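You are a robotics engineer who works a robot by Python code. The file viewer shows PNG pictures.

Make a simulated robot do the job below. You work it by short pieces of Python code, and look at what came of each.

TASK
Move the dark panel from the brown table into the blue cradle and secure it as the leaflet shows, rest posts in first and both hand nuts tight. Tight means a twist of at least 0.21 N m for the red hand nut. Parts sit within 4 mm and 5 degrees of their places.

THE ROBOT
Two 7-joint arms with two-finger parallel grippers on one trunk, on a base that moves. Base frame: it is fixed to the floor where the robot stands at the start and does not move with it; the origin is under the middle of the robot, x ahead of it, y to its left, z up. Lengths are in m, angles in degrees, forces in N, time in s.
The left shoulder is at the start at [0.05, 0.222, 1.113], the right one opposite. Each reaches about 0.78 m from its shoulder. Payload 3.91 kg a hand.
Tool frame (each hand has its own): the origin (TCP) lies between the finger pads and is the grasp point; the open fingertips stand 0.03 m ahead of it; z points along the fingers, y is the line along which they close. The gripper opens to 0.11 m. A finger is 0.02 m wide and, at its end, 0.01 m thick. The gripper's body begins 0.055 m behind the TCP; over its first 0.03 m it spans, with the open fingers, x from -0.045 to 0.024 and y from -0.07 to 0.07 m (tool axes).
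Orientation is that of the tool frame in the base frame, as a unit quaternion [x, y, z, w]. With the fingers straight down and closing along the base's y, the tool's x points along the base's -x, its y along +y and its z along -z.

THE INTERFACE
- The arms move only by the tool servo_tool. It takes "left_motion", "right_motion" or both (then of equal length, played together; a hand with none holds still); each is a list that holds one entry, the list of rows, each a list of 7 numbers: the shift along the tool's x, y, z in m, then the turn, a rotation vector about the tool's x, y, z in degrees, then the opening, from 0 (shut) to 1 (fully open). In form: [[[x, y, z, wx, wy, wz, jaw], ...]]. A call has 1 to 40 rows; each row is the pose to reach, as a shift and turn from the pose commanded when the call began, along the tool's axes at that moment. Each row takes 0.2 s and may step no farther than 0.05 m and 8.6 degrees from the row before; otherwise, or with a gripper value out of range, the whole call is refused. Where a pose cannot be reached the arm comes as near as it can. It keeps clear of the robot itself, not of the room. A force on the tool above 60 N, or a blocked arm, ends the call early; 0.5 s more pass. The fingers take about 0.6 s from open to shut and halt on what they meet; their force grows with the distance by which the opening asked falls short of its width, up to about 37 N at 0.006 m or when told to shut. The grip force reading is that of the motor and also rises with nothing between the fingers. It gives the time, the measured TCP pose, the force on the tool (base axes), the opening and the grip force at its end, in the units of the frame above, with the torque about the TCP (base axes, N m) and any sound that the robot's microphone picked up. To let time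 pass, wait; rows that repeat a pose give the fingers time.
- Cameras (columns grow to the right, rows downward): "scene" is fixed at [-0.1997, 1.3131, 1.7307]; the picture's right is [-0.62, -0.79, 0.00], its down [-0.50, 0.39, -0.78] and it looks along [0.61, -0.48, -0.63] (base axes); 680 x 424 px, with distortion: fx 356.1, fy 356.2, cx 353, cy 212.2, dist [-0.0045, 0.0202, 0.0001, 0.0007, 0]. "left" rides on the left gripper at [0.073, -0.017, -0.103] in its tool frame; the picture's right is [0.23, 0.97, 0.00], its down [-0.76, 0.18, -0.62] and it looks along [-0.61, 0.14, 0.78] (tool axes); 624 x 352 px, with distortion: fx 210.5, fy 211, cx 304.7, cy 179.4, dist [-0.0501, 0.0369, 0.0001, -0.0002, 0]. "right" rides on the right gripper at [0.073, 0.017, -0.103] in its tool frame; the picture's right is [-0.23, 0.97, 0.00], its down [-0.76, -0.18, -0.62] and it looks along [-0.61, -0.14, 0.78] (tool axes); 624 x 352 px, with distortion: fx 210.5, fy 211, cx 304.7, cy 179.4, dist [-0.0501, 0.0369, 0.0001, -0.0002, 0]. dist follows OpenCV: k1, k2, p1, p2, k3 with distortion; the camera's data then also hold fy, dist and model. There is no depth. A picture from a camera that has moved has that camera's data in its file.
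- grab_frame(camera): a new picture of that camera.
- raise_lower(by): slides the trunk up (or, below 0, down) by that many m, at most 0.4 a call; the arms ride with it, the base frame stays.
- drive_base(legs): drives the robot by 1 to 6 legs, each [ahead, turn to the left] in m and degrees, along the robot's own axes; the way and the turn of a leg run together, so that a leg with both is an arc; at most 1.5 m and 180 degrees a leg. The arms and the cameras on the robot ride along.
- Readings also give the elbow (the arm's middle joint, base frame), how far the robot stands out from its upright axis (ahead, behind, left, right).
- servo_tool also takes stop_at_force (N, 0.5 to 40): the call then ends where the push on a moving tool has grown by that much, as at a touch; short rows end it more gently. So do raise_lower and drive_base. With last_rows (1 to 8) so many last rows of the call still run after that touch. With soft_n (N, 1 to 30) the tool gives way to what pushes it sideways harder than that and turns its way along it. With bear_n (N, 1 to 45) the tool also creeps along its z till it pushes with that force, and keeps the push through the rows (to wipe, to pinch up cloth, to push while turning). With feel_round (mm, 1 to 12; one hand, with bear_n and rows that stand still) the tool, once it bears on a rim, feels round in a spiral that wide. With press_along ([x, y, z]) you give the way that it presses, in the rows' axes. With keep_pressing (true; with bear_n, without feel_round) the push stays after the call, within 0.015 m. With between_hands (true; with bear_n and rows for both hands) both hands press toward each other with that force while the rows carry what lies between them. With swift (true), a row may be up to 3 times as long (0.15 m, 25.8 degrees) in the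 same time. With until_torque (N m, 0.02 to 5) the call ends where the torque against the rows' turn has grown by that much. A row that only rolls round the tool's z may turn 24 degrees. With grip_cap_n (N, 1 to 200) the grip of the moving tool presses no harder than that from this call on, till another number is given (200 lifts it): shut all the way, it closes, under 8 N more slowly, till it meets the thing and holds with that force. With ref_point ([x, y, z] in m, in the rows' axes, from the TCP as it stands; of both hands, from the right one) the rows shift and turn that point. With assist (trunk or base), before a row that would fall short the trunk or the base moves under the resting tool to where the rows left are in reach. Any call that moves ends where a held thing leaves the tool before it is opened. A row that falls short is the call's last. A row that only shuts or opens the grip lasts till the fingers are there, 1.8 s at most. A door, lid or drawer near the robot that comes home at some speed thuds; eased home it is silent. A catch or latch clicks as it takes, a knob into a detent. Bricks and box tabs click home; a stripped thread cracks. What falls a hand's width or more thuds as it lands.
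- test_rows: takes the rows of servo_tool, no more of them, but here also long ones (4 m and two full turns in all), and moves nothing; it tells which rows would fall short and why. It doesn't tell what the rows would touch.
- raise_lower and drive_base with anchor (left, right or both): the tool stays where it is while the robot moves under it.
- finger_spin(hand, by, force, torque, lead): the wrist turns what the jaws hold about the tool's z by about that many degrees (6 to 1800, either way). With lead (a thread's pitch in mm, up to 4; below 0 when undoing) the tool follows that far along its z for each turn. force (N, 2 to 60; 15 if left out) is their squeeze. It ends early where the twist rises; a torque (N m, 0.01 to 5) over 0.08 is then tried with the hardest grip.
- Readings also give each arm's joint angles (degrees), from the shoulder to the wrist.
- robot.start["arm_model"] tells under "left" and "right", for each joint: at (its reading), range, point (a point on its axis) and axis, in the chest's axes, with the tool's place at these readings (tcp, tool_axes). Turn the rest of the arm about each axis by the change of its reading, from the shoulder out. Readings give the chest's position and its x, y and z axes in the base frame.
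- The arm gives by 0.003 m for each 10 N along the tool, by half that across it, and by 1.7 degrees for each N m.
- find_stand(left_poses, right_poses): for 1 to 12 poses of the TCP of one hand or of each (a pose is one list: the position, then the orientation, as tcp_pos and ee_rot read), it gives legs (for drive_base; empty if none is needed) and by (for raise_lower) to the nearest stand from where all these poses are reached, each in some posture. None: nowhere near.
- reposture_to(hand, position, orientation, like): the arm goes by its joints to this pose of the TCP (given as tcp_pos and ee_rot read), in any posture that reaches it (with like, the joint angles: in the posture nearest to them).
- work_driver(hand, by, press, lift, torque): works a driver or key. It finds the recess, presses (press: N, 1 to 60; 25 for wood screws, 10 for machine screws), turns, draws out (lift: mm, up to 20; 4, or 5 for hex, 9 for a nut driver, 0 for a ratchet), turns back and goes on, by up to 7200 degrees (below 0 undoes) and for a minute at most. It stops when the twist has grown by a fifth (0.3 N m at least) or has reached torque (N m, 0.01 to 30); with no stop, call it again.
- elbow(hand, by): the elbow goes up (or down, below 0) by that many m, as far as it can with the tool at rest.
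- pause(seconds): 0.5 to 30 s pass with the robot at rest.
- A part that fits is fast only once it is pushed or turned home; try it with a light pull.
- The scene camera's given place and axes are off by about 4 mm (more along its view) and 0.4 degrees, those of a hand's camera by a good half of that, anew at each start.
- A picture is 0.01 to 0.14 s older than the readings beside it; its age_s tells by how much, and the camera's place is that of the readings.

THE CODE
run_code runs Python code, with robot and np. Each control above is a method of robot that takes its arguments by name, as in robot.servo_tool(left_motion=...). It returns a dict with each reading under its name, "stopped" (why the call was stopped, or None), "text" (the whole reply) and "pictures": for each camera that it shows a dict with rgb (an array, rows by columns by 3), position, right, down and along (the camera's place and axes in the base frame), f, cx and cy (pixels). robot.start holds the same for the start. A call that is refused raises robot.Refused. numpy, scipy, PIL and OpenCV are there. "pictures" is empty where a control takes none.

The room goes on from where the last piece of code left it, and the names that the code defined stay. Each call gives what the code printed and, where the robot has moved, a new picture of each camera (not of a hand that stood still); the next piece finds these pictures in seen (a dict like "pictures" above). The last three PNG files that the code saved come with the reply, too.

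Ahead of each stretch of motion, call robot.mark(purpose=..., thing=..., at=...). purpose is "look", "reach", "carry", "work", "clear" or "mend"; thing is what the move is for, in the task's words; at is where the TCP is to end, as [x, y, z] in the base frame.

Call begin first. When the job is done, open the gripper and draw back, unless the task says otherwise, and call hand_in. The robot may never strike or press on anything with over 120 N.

Request:
begin()

```text
The code runs in /workdir/runs/start0.
clock: 0.0
left_tcp_pos: [0.1309, 0.466, 1.0473]
left_ee_rot: [0.001, 1.0, 0.001, 0.0]
left_contact_force: [0.3, 0.2, -0.7]
left_wrist_torque: [-0.02, -0.04, 0.03]
left_gripper_width: 0.1101
left_grip_force: 0.1
left_joint angles: [122.1, -1.4, 75.8, 129.8, 56.2, 80.1, 50.4]
left_elbow: [0.3016, 0.2316, 1.2754]
right_tcp_pos: [0.403, 0.0322, 1.0054]
right_ee_rot: [0.0, 1.0, 0.0, -0.001]
right_contact_force: [0.5, -0.4, 0.1]
right_wrist_torque: [-0.02, -0.02, -0.03]
right_gripper_width: 0.11
right_grip_force: 0.2
right_joint angles: [95.5, 8.4, -81.0, 90.1, -84.5, 99.8, -97.4]
right_elbow: [0.3467, -0.2456, 1.1433]
trunk travel left (down, up): [-0.355, 0.128]
robot x, y, heading: [-0.001, -0.0025, -0.1]
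stands out: [0.447, 0.293, 0.535, 0.302]
chest position: [0.0004, 0.0003, 1.1131]
chest axes: [[1.0, 0.0, 0.0], [0.0, 1.0, 0.0], [0.0, 0.0, 1.0]]
at 0 s; pictures: scene, right, left
```

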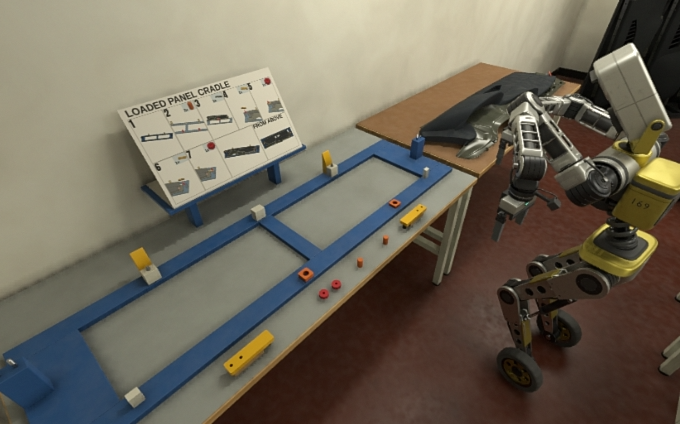

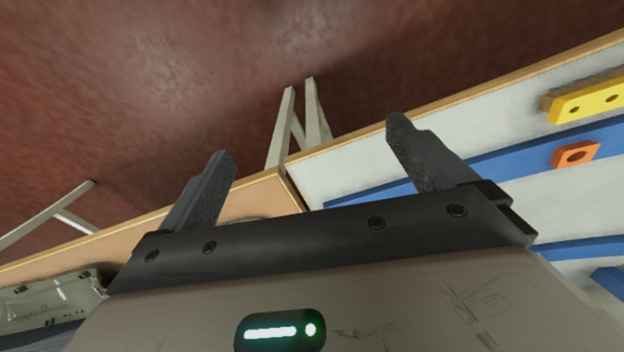

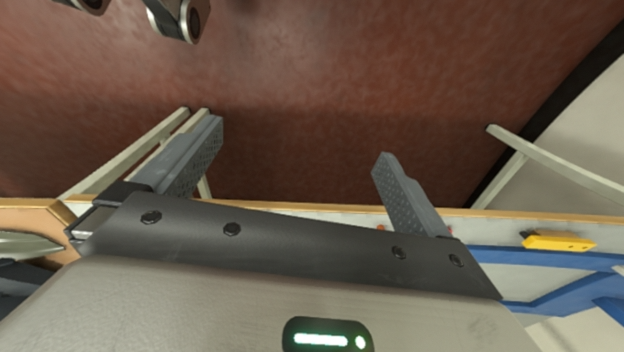

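```python
import cv2, json
from PIL import Image
s=robot.start
print(s.keys())
for k,v in s.items():
    if k not in('pictures','text'): print(k,v)
p=s['pictures']['scene']
print({k:v for k,v in p.items() if k!='rgb'})
def crop(im,x0,y0,x1,y1,sc,name):
    c=cv2.resize(im[y0:y1,x0:x1],None,fx=sc,fy=sc,interpolation=cv2.INTER_CUBIC)
    Image.fromarray(c).save(name)
crop(p['rgb'],110,60,320,220,6,'a.png')
crop(p['rgb'],340,50,600,240,5,'b.png')
crop(p['rgb'],200,180,440,390,5,'c.png')
```

```text
dict_keys(['stopped', 'text', 'clock', 'left_tcp_pos', 'left_ee_rot', 'left_contact_force', 'left_wrist_torque', 'left_gripper_width', 'left_grip_force', 'left_joint angles', 'left_elbow', 'right_tcp_pos', 'right_ee_rot', 'right_contact_force', 'right_wrist_torque', 'right_gripper_width', 'right_grip_force', 'right_joint angles', 'right_elbow', 'trunk travel left (down, up)', 'robot x, y, heading', 'stands out', 'chest position', 'chest axes', 'pictures', 'arm_model'])
stopped None
clock 0.0
left_tcp_pos [0.1309, 0.466, 1.0473]
left_ee_rot [0.001, 1.0, 0.001, 0.0]
left_contact_force [0.3, 0.2, -0.7]
left_wrist_torque [-0.02, -0.04, 0.03]
left_gripper_width 0.1101
left_grip_force 0.1
left_joint angles [122.1, -1.4, 75.8, 129.8, 56.2, 80.1, 50.4]
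left_elbow [0.3016, 0.2316, 1.2754]
right_tcp_pos [0.403, 0.0322, 1.0054]
right_ee_rot [0.0, 1.0, 0.0, -0.001]
right_contact_force [0.5, -0.4, 0.1]
right_wrist_torque [-0.02, -0.02, -0.03]
right_gripper_width 0.11
right_grip_force 0.2
right_joint angles [95.5, 8.4, -81.0, 90.1, -84.5, 99.8, -97.4]
right_elbow [0.3467, -0.2456, 1.1433]
trunk travel left (down, up) [-0.355, 0.128]
robot x, y, heading [-0.001, -0.0025, -0.1]
stands out [0.447, 0.293, 0.535, 0.302]
chest position [0.0004, 0.0003, 1.1131]
chest axes [[1.0, 0.0, 0.0], [0.0, 1.0, 0.0], [0.0, 0.0, 1.0]]
arm_model {'left': {'at': [122.09, -1.42, 75.79, 129.84, 56.18, 80.12, 50.41], 'range': [[-66.0, 170.0], [-23.0, 147.0], [-147.0, 147.0], [2.0, 144.0], [-164.0, 164.0], [-115.0, 115.0], [-172.0, 172.0]], 'point': [[0.05, 0.1578, 0.0], [0.05, 0.2222, 0.0], [0.1256, 0.22, 0.0474], [0.2999, 0.2342, 0.1625], [0.2537, 0.3163, 0.1577], [0.1309, 0.4652, 0.1243], [0.1309, 0.4652, 0.0693]], 'axis': [[0.0, -1.0, 0.0], [-0.5312, 0.0, 0.8472], [-0.847, 0.0248, -0.531], [-0.5201, -0.2454, 0.8181], [0.6271, -0.76, 0.1707], [-0.7712, -0.6366, -0.001], [-0.0002, -0.0014, 1.0]], 'slides': [False, False, False, False, False, False, False], 'tcp': [0.1309, 0.4654, -0.0657], 'tool_axes': [[-1.0, 0.001, -0.0002], [0.001, 1.0, 0.0014], [0.0002, 0.0014, -1.0]]}, 'right': {'at': [95.51, 8.43, -80.96, 90.09, -84.5, 99.8, -97.38], 'range': [[-66.0, 170.0], [-23.0, 147.0], [-147.0, 147.0], [2.0, 144.0], [-164.0, 164.0], [-115.0, 115.0], [-172.0, 172.0]], 'point': [[0.05, -0.1578, 0.0], [0.05, -0.2222, 0.0], [0.1379, -0.2353, 0.0085], [0.3456, -0.2463, 0.0317], [0.3771, -0.1592, 0.0493], [0.402, 0.0322, 0.0826], [0.4021, 0.0322, 0.0276]], 'axis': [[0.0, -1.0, 0.0], [0.096, 0.0, -0.9954], [0.9846, -0.1467, 0.0949], [-0.1177, -0.1555, 0.9808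], [0.1275, 0.9771, 0.1702], [-0.9916, 0.1295, -0.0008], [0.0008, 0.0, -1.0]], 'slides': [False, False, False, False, False, False, False], 'tcp': [0.4022, 0.0322, -0.1074], 'tool_axes': [[-1.0, 0.0011, -0.0008], [0.0011, 1.0, 0.0], [0.0008, 0.0, -1.0]]}}
{'position': array([-0.1997,  1.3131,  1.7307]), 'right': array([-0.6175, -0.7865,  0.    ]), 'down': array([-0.4971,  0.3903, -0.775 ]), 'along': array([ 0.6096, -0.4786, -0.632 ]), 'f': 356.1, 'cx': 353.0, 'cy': 212.2, 'fy': 356.2, 'dist': array([-0.0045,  0.0202,  0.0001,  0.0007,  0.    ]), 'model': 'radial', 'age_s': 0.109}
at 0 s; pictures: a.png, b.png, c.png
```

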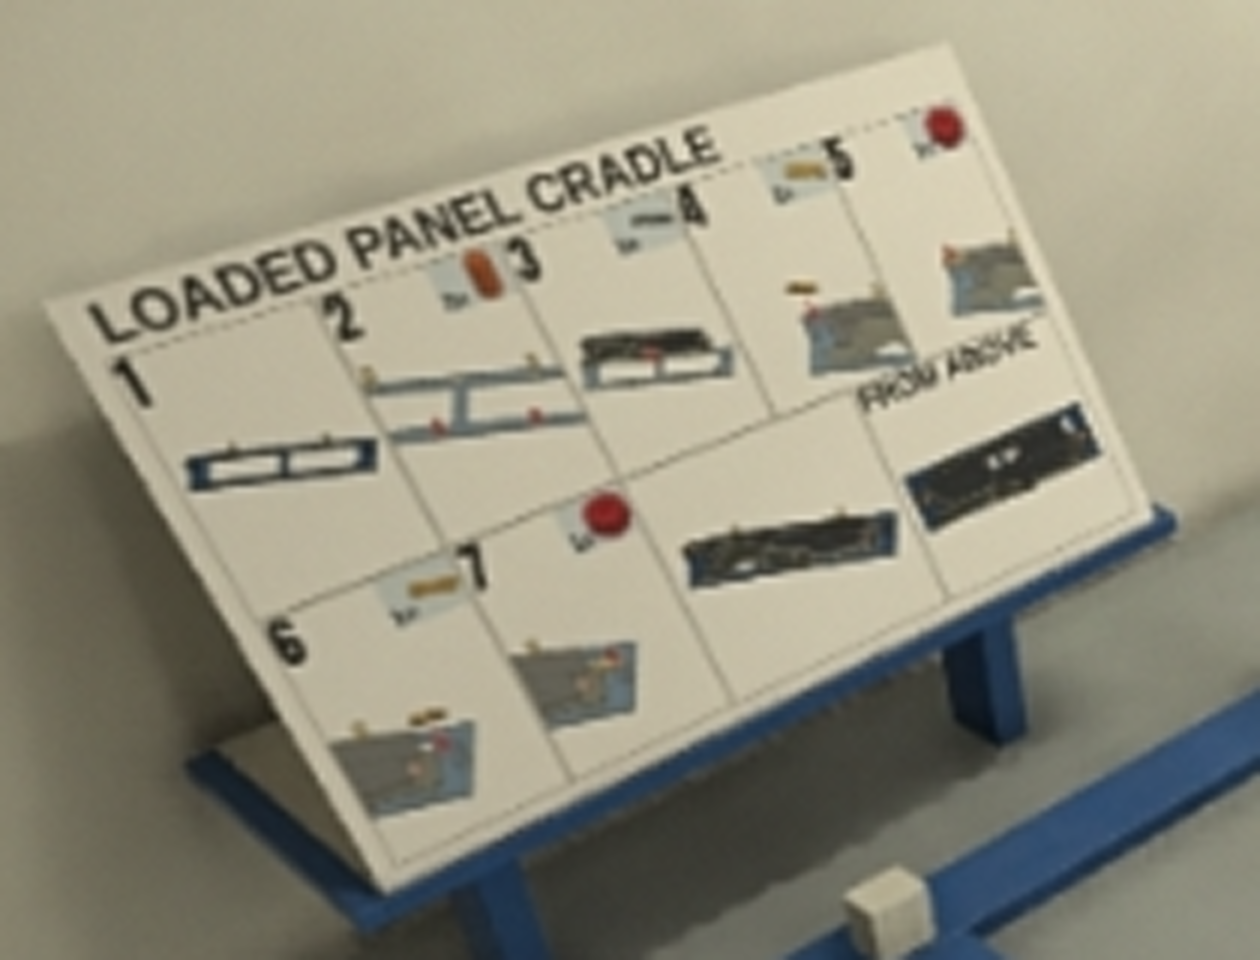

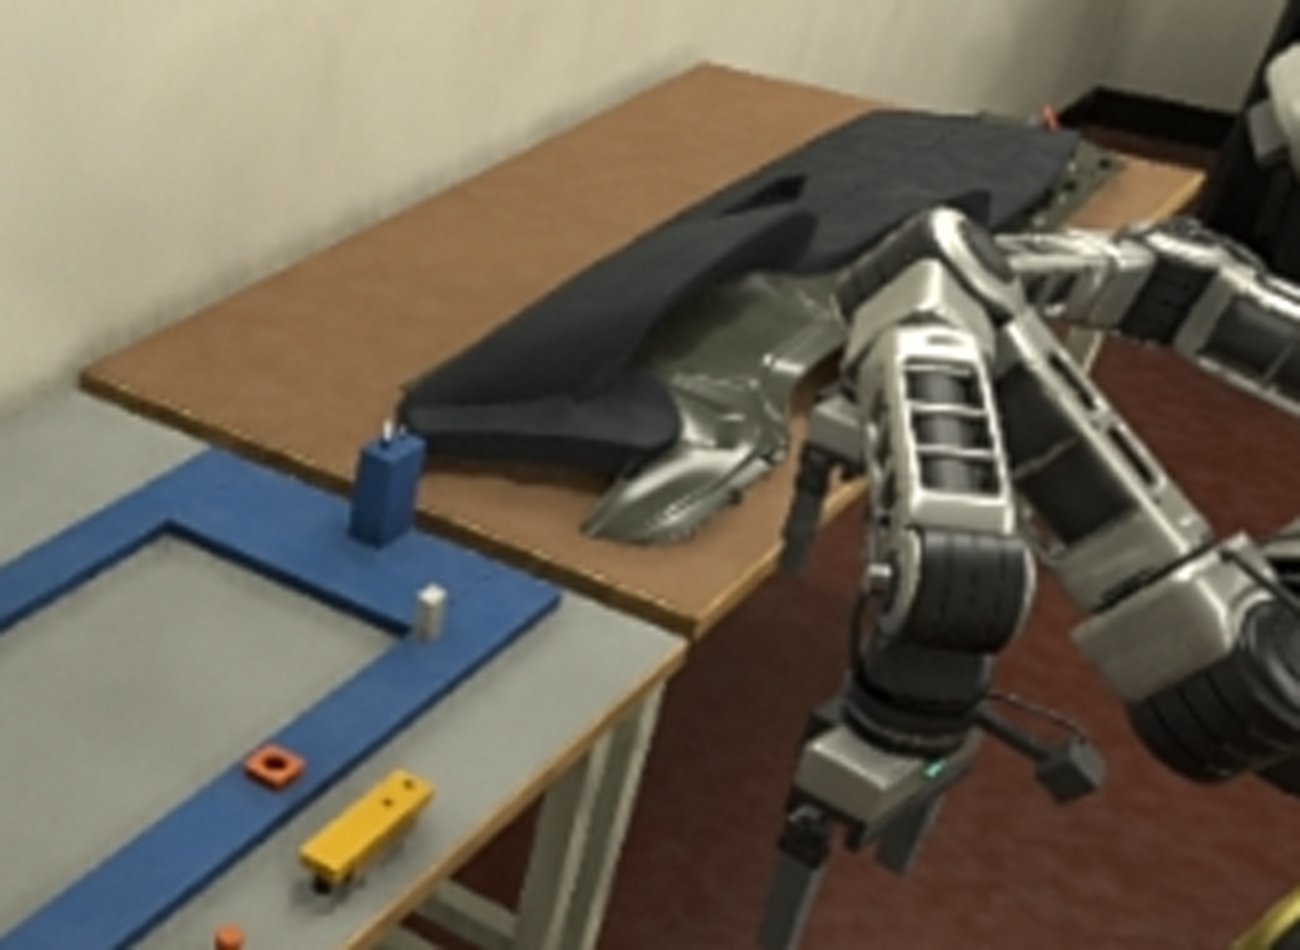

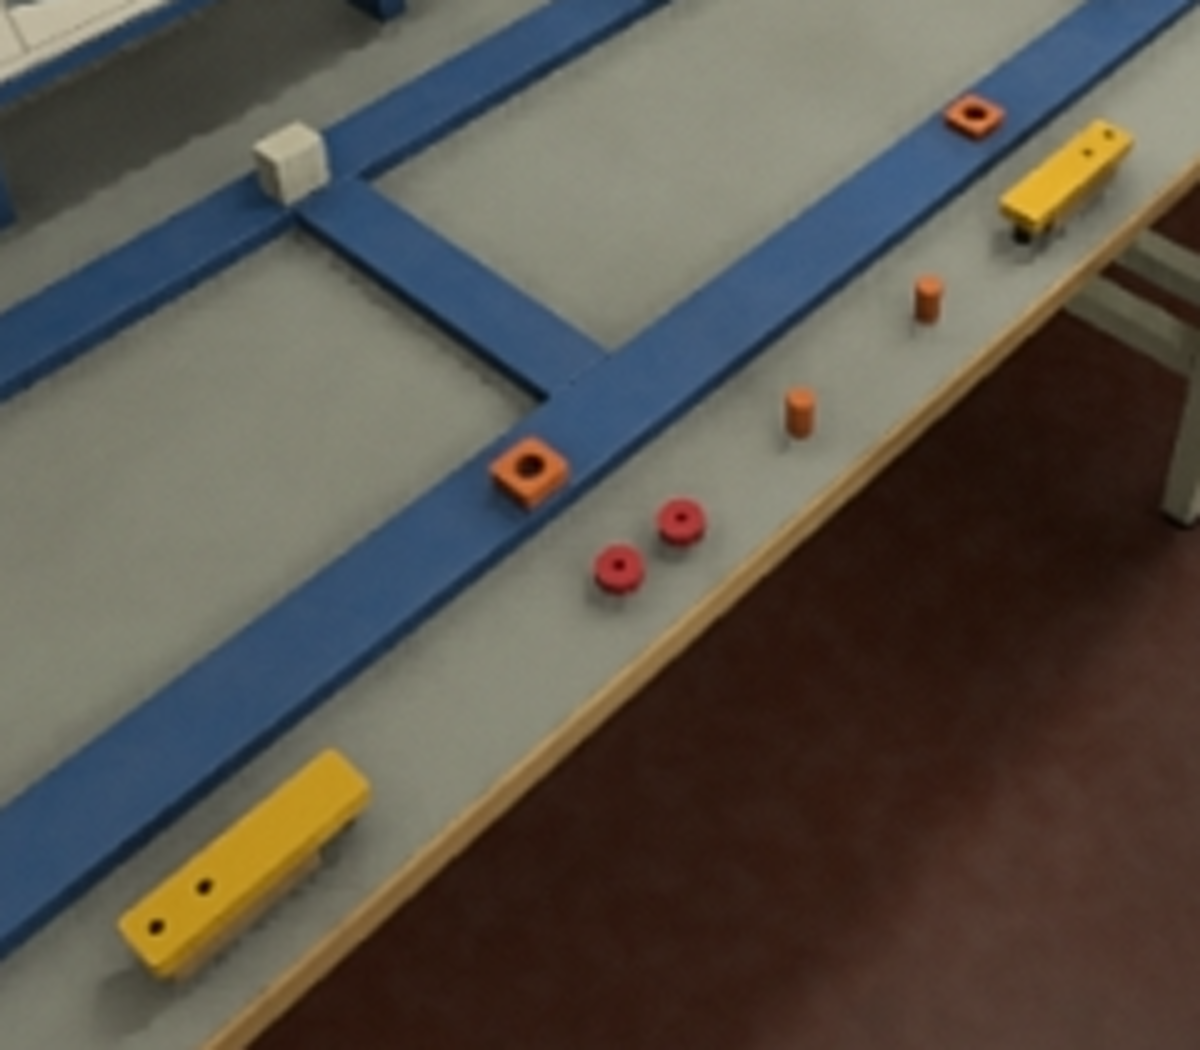

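```python
from scipy.spatial.transform import Rotation as R
def frame(cam,n=1):
    ps=[]
    for i in range(n):
        r=robot.grab_frame(camera=cam); ps.append(r['pictures'][cam])
    p=dict(ps[-1]); p['rgb']=np.clip(np.mean([q['rgb'].astype(float) for q in ps],0)+.5,0,255).astype(np.uint8)
    return p
def K(p): return np.array([[p['f'],0,p['cx']],[0,p.get('fy',p['f']),p['cy']],[0,0,1]])
def Rc(p): return np.array([p['right'],p['down'],p['along']])
def ray(p,u,v):
    n=cv2.undistortPoints(np.array([[[u,v]]],float),K(p),np.array(p['dist'],float))[0,0]
    d=Rc(p).T@np.array([n[0],n[1],1]); return d/np.linalg.norm(d)
def onz(p,u,v,z):
    d=ray(p,u,v); o=np.array(p['position']); return o+d*(z-o[2])/d[2]
def proj(p,X):
    X=np.atleast_2d(np.array(X,float)); c=(X-np.array(p['position']))@Rc(p).T
    x=c[:,0]/c[:,2]; y=c[:,1]/c[:,2]; k1,k2,p1,p2,k3=p['dist']; r2=x*x+y*y
    f=1+k1*r2+k2*r2**2+k3*r2**3
    xd=x*f+2*p1*x*y+p2*(r2+2*x*x); yd=y*f+p1*(r2+2*y*y)+2*p2*x*y
    uv=np.c_[p['f']*xd+p['cx'],p.get('fy',p['f'])*yd+p['cy']]
    uv[c[:,2]<=0]=-1e4
    return uv
def tri(obs):
    A=np.zeros((3,3));b=np.zeros(3)
    for p,u,v in obs:
        d=ray(p,u,v);M=np.eye(3)-np.outer(d,d);A+=M;b+=M@np.array(p['position'])
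    X=np.linalg.solve(A,b)
    return X,[np.round(proj(p,X)[0]-[u,v],2) for p,u,v in obs]
def ortho(p,z,x0,x1,y0,y1,res=0.001,name=None,grid=0.1):
    # picture: up=+x, left=+y
    xs=np.arange(x1,x0,-res); ys=np.arange(y1,y0,-res)
    Y,X=np.meshgrid(ys,xs)
    uv=proj(p,np.c_[X.ravel(),Y.ravel(),np.full(X.size,z)]).astype(np.float32)
    im=cv2.remap(p['rgb'],uv[:,0].reshape(X.shape),uv[:,1].reshape(X.shape),cv2.INTER_CUBIC)
    if grid:
        for x in np.arange(np.ceil(x0/grid)*grid,x1,grid):
            r=int(round((x1-x)/res)); cv2.line(im,(0,r),(12,r),(0,255,0),1); cv2.putText(im,'%.2f'%x,(14,r+4),0,0.4,(0,255,0),1)
            for y in np.arange(np.ceil(y0/grid)*grid,y1,grid):
                c=int(round((y1-y)/res)); cv2.drawMarker(im,(c,r),(0,255,0),cv2.MARKER_CROSS,5,1)
        for y in np.arange(np.ceil(y0/grid)*grid,y1,grid):
            c=int(round((y1-y)/res)); cv2.line(im,(c,0),(c,12),(0,255,0),1); cv2.putText(im,'%.2f'%y,(c-14,24),0,0.4,(0,255,0),1)
    if name: Image.fromarray(im).save(name)
    return im
def zoom(p,x0,y0,x1,y1,sc,name,step=10,gain=1.0,pts=None):
    im=p['rgb'] if isinstance(p,dict) else p
    c=cv2.resize(im[y0:y1,x0:x1],None,fx=sc,fy=sc,interpolation=cv2.INTER_CUBIC)
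    if gain!=1: c=(255*(c/255.)**(1/gain)).astype(np.uint8)
    c=np.ascontiguousarray(c)
    for u in range((x0+step-1)//step*step,x1,step):
        x=int((u-x0+.5)*sc); cv2.line(c,(x,0),(x,8),(0,255,0),1); cv2.putText(c,str(u),(x-12,20),0,0.4,(0,255,0),1)
    for v in range((y0+step-1)//step*step,y1,step):
        y=int((v-y0+.5)*sc); cv2.line(c,(0,y),(8,y),(0,255,0),1); cv2.putText(c,str(v),(10,y+4),0,0.4,(0,255,0),1)
    if pts is not None:
        for u,v in pts: cv2.drawMarker(c,(int((u-x0+.5)*sc),int((v-y0+.5)*sc)),(0,255,255),cv2.MARKER_CROSS,7,1)
    if name: Image.fromarray(c).save(name)
    return c
np.set_printoptions(precision=4,suppress=True,linewidth=150)
S0=frame('scene',12); L0=frame('left',6); R0=frame('right',6)
print(robot.grab_frame(camera='scene')['text'])
zoom(S0,0,0,680,424,2,'a.png',50)
zoom(R0,0,0,624,352,2,'b.png',50)
zoom(L0,0,0,624,352,2,'c.png',50)
```

```text
taken
at 0 s; pictures: a.png, b.png, c.png
```

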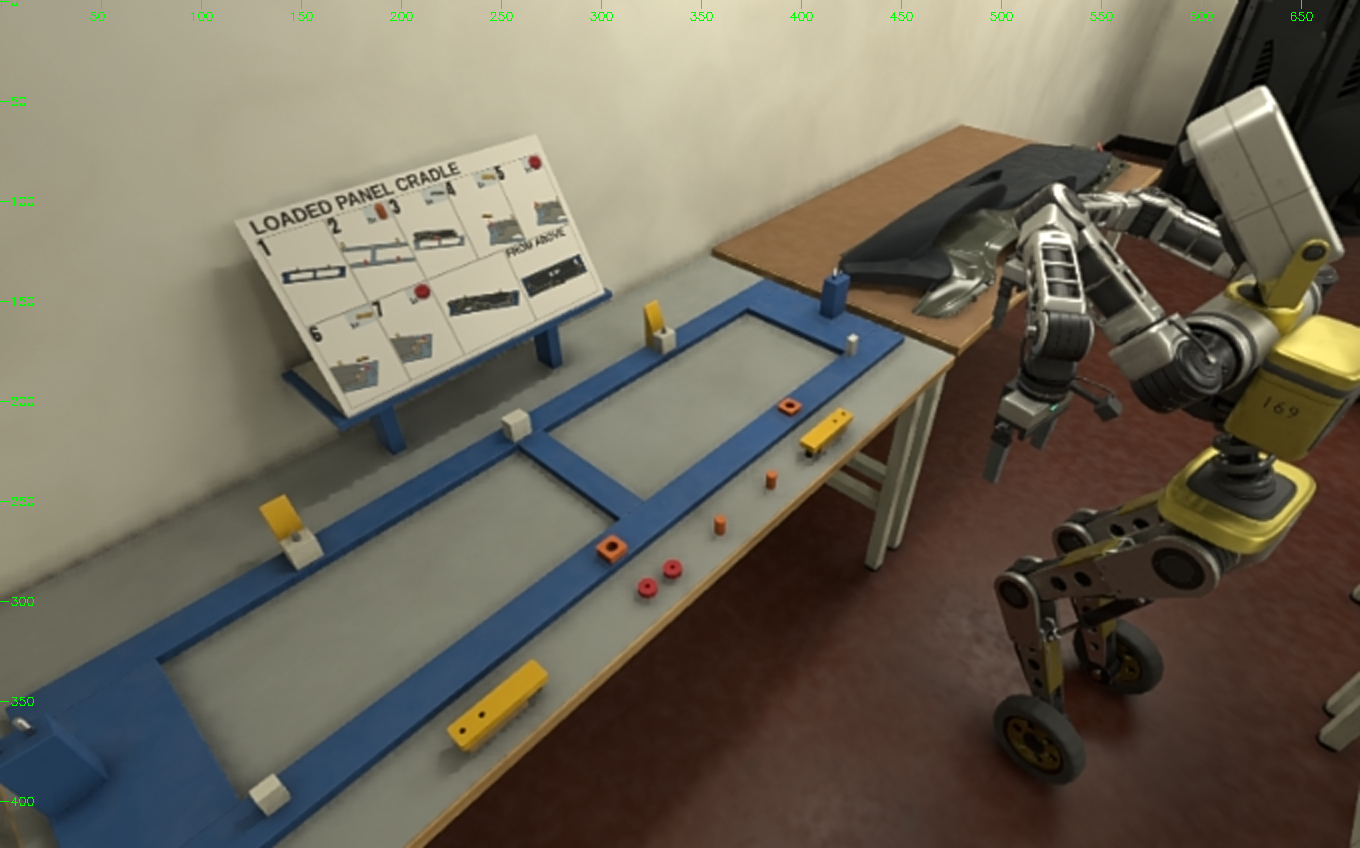

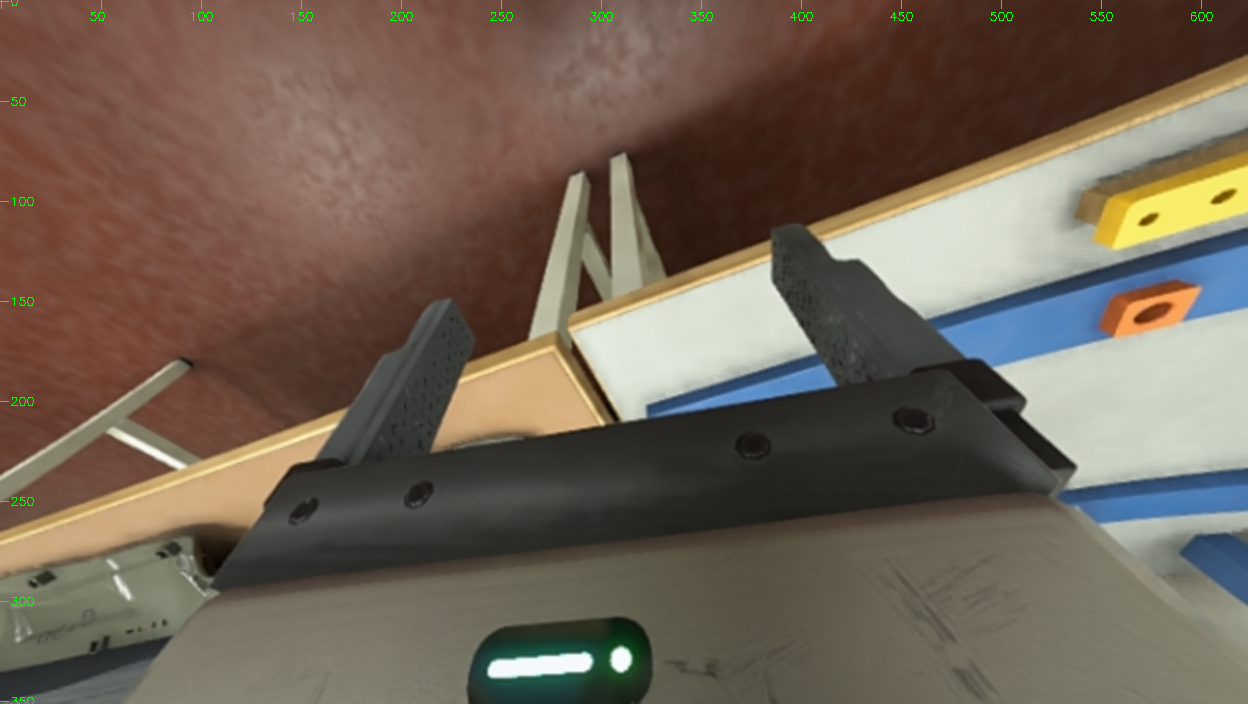

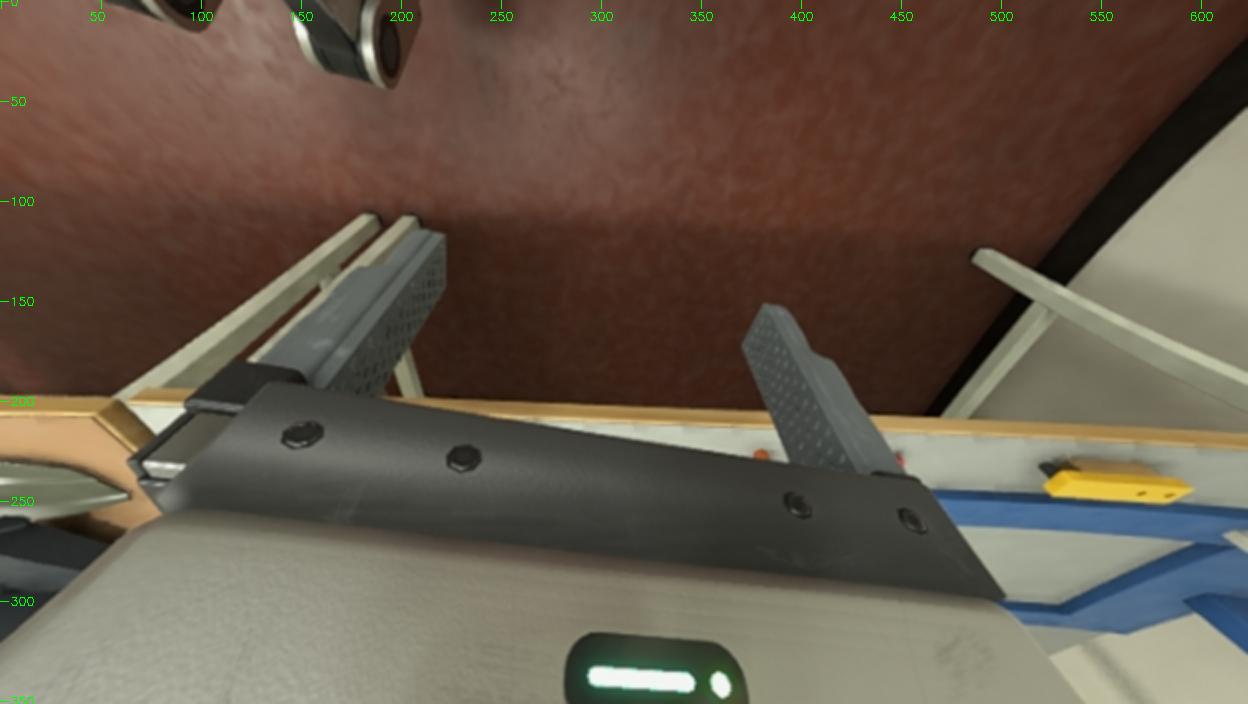

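```python
zoom(S0,370,160,490,250,10,'a.png',10)
zoom(R0,524,60,624,180,8,'b.png',10)
zoom(L0,500,200,624,280,8,'c.png',10)
for p in (L0,R0): print(p['position'],p['along'])
```

```text
[0.0584 0.4478 1.1506] [ 0.6063  0.1416 -0.7826]
[0.3304 0.0487 1.1079] [ 0.608  -0.1426 -0.781 ]
at 0 s; pictures: a.png, b.png, c.png
```

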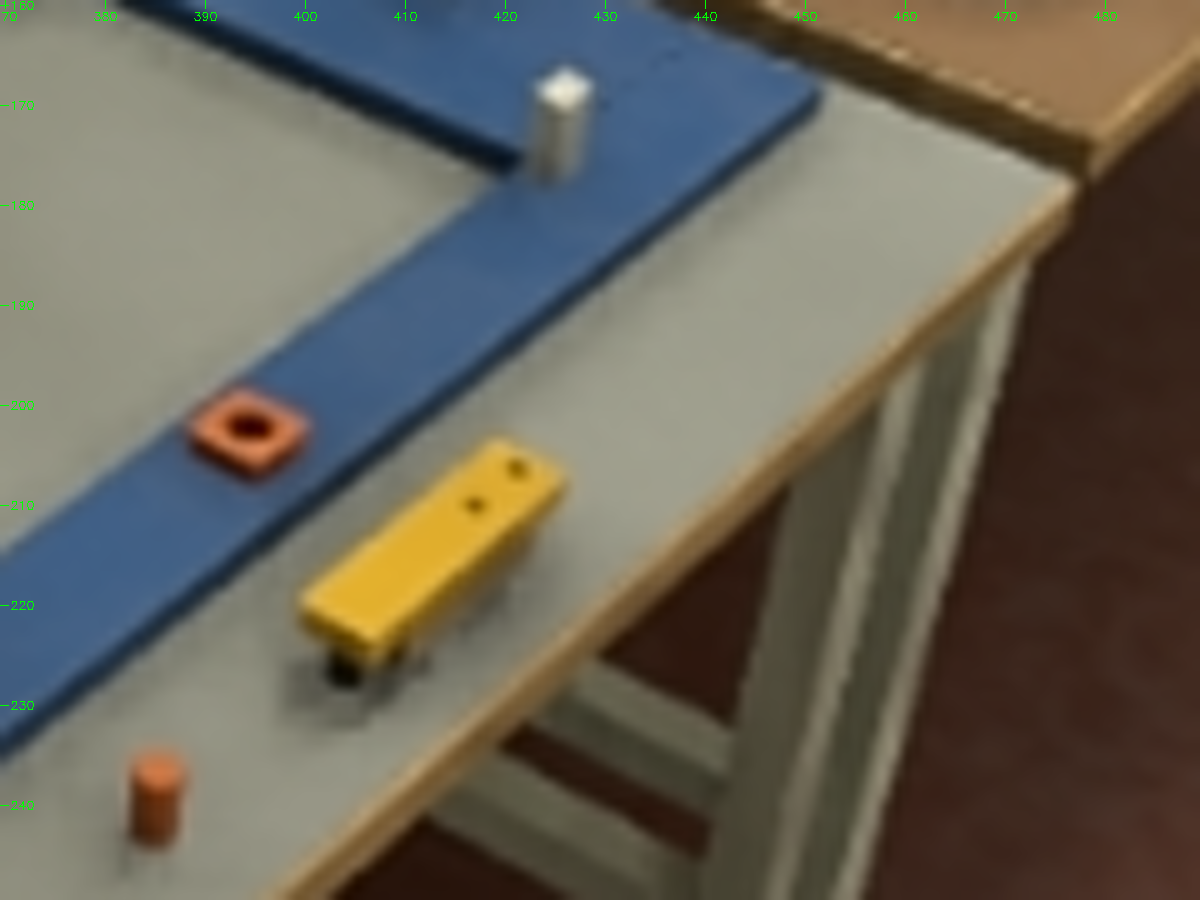

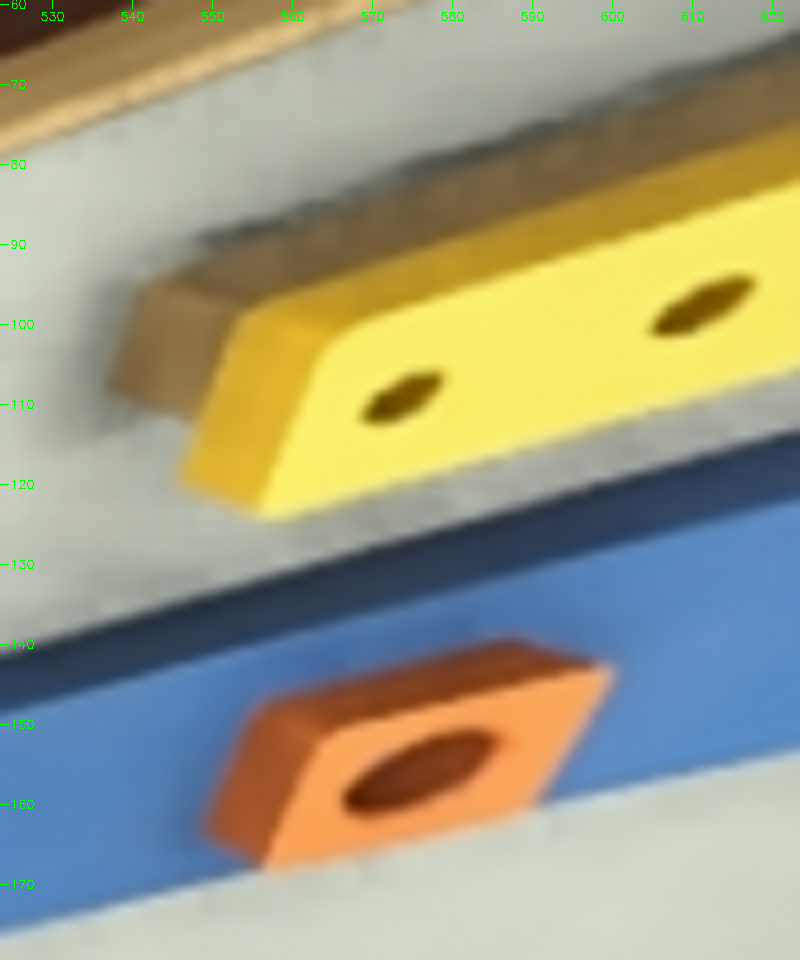

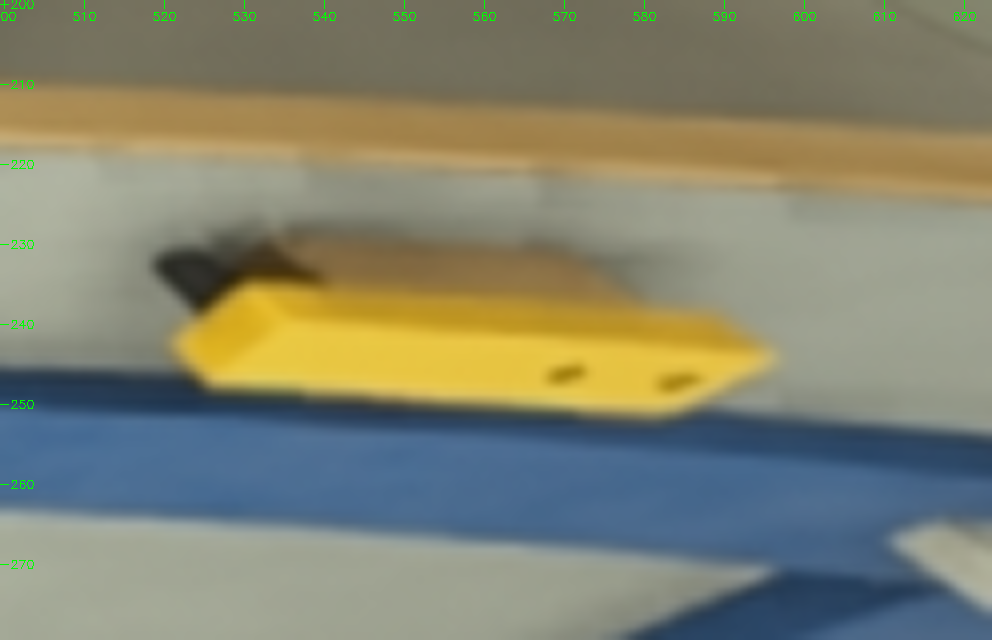

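```python
print('sock',tri([(S0,394.4,202),(R0,576,156)]))
print('barR h1',tri([(S0,421.2,206.3),(R0,573.7,109.2)]))
print('barR h2',tri([(S0,417,209.9),(R0,611.3,97.7)]))
print('barL h1',tri([(S0,230.8,365),(L0,584.3,247.2)]))
print('barL h2',tri([(S0,240.5,357),(L0,570.3,246.2)]))
print('table corner',tri([(S0,477.5,177.7),(R0,284,163.5),(L0,63,201.5)]))
print('brown corner',tri([(S0,478.5,174),(R0,277,171),(L0,48,206)]))
print('cradle corner',tri([(S0,451.5,168.3),(R0,323.5,207)]))
print('leg',onz(S0,437,285,0),onz(R0,309,77,0))
```

```text
sock (array([0.6232, 0.4419, 0.8122]), [array([0.66, 1.35]), array([1.16, 3.71])])
barR h1 (array([0.5257, 0.3835, 0.8219]), [array([0.83, 1.25]), array([0.96, 4.39])])
barR h2 (array([0.5203, 0.4137, 0.8215]), [array([0.82, 1.23]), array([0.71, 4.58])])
barL h1 (array([0.3733, 1.2744, 0.8188]), [array([0.28, 0.69]), array([-0.38,  0.68])])
barL h2 (array([0.3789, 1.2447, 0.8184]), [array([0.24, 0.59]), array([-0.31,  0.6 ])])
table corner (array([ 0.5482, -0.0425,  0.7778]), [array([1.64, 0.6 ]), array([0.32, 3.22]), array([3.57, 0.19])])
brown corner (array([ 0.554 , -0.0578,  0.7906]), [array([2.2 , 0.45]), array([-0.05,  3.58]), array([6.34, 0.21])])
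cradle corner (array([0.6712, 0.0118, 0.7883]), [array([0.4 , 1.04]), array([0.29, 2.53])])
leg [0.5939 0.0336 0.    ] [0.575  0.0133 0.    ]
at 0 s; pictures: none, as the robot has not moved
```

```python
ortho(S0,0.80,0.2,1.3,-0.2,1.8,0.0015,'a.png')
ortho(S0,0.84,0.4,1.7,-1.8,0.2,0.0015,'b.png')
src=np.float32([[117,110],[268,66.5],[302,146],[174,208]])
W,H=1500,960
M=cv2.getPerspectiveTransform(src,np.float32([[0,0],[W,0],[W,H],[0,H]]))
Image.fromarray(cv2.warpPerspective(S0['rgb'],M,(W,H),flags=cv2.INTER_LANCZOS4)).save('c.png')
```

```text
at 0 s; pictures: a.png, b.png, c.png
```

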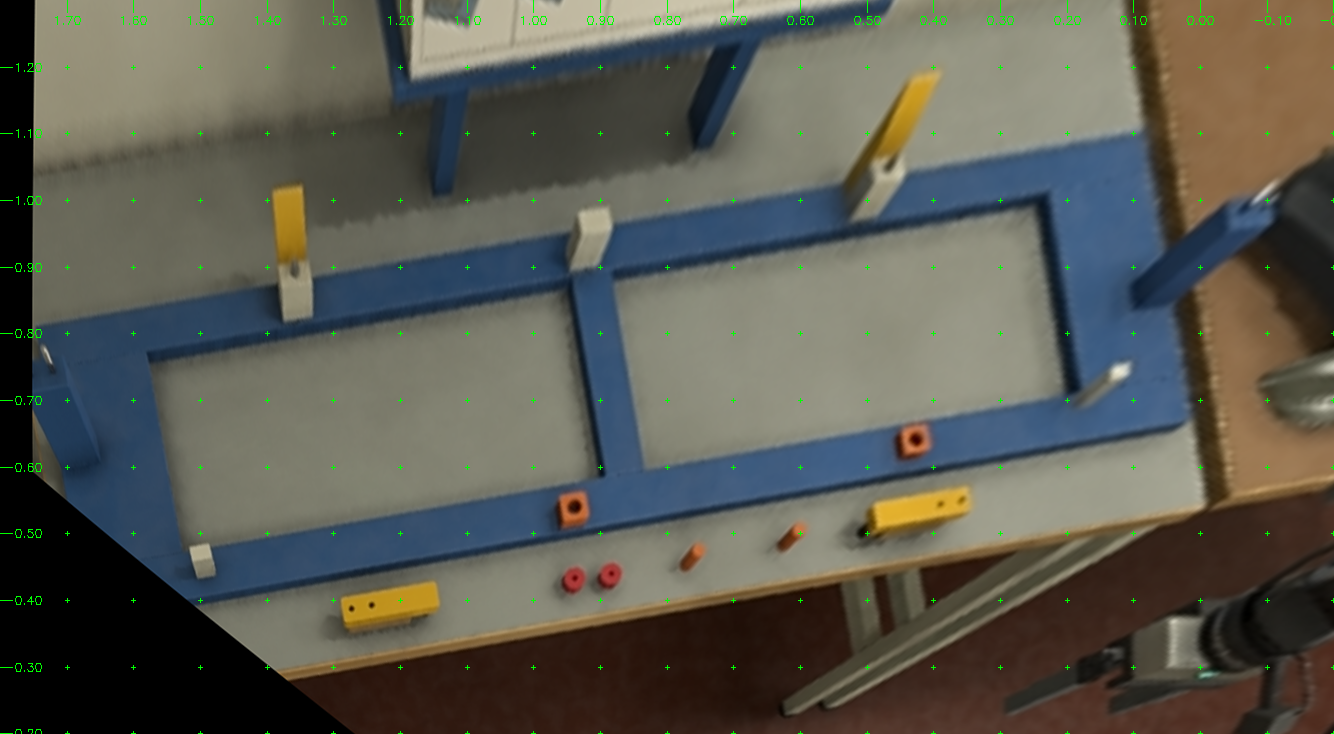

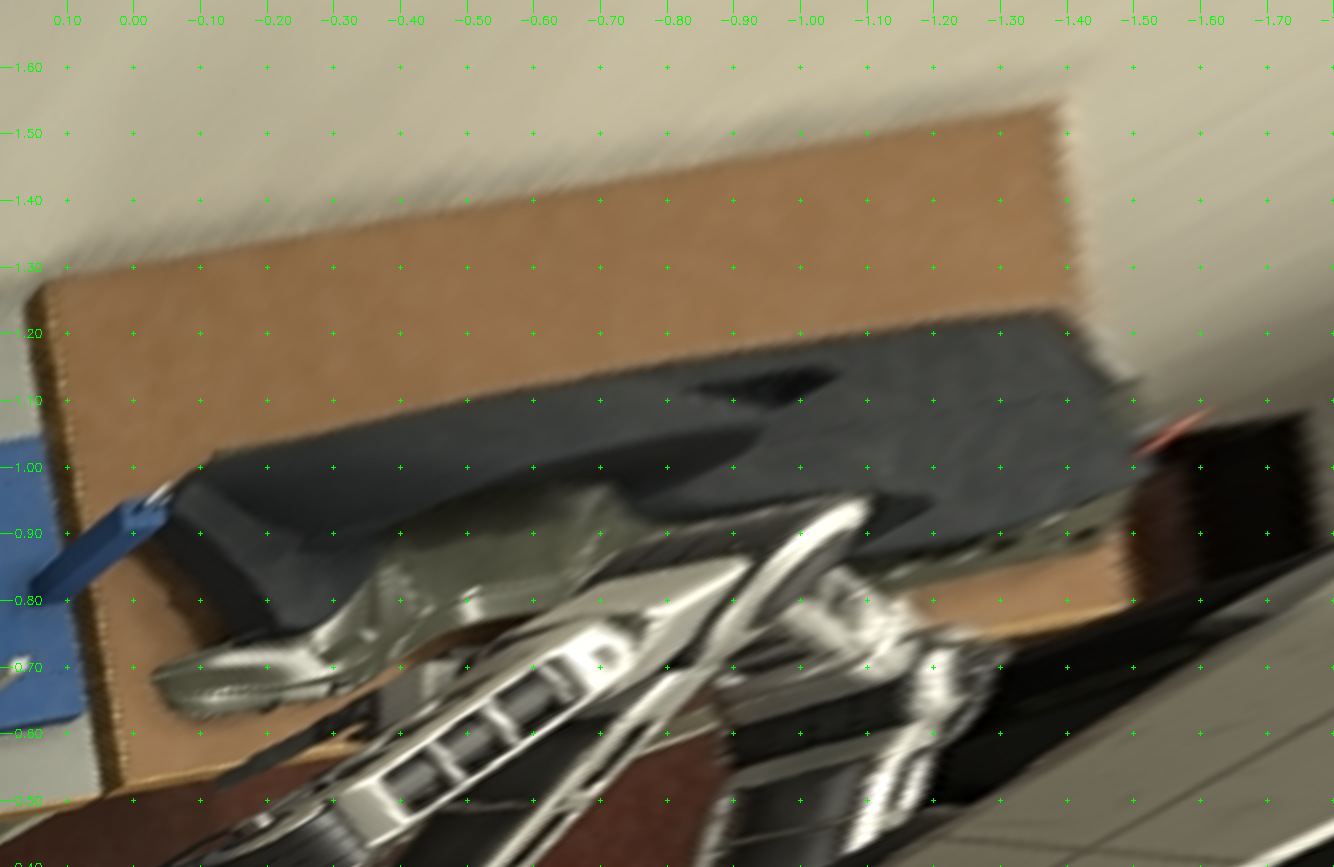

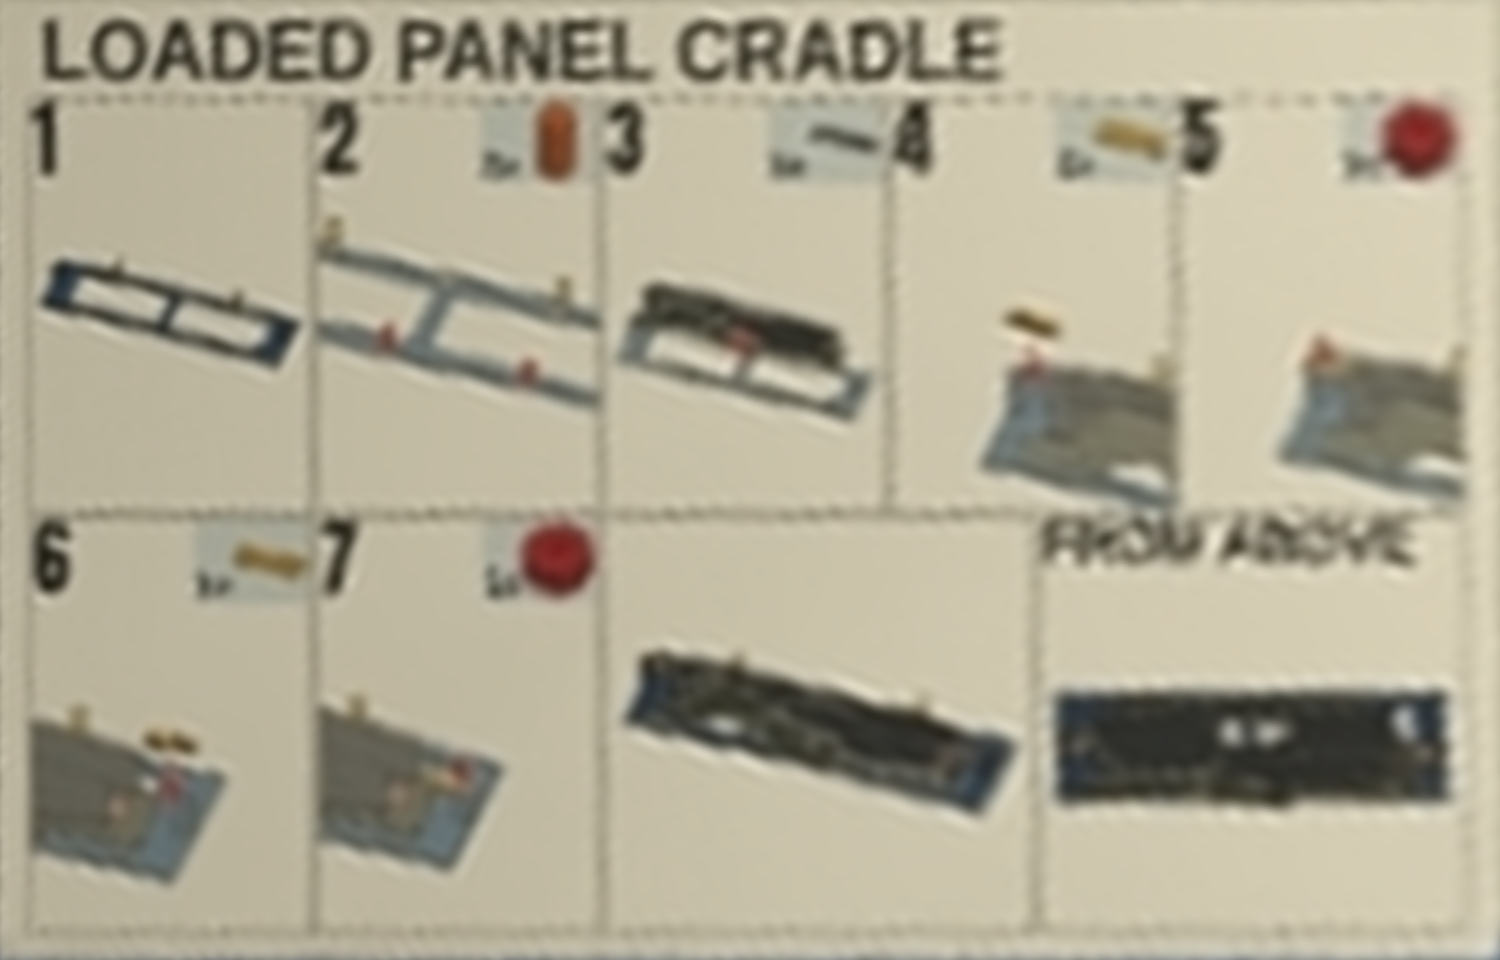

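```python
ortho(S0,0.0,-1.6,1.6,-3.2,1.6,0.004,'a.png',grid=0.5)
a=zoom(S0,120,235,180,295,10,None); b=zoom(S0,300,135,360,195,10,None)
c=zoom(S0,0,340,60,400,10,None); d=zoom(S0,390,120,450,180,10,None)
Image.fromarray(np.vstack([np.hstack([a,b]),np.hstack([c,d])])).save('b.png')
zoom(S0,410,60,590,170,8,'c.png',gain=1.5)
```

```text
at 0 s; pictures: a.png, b.png, c.png
```

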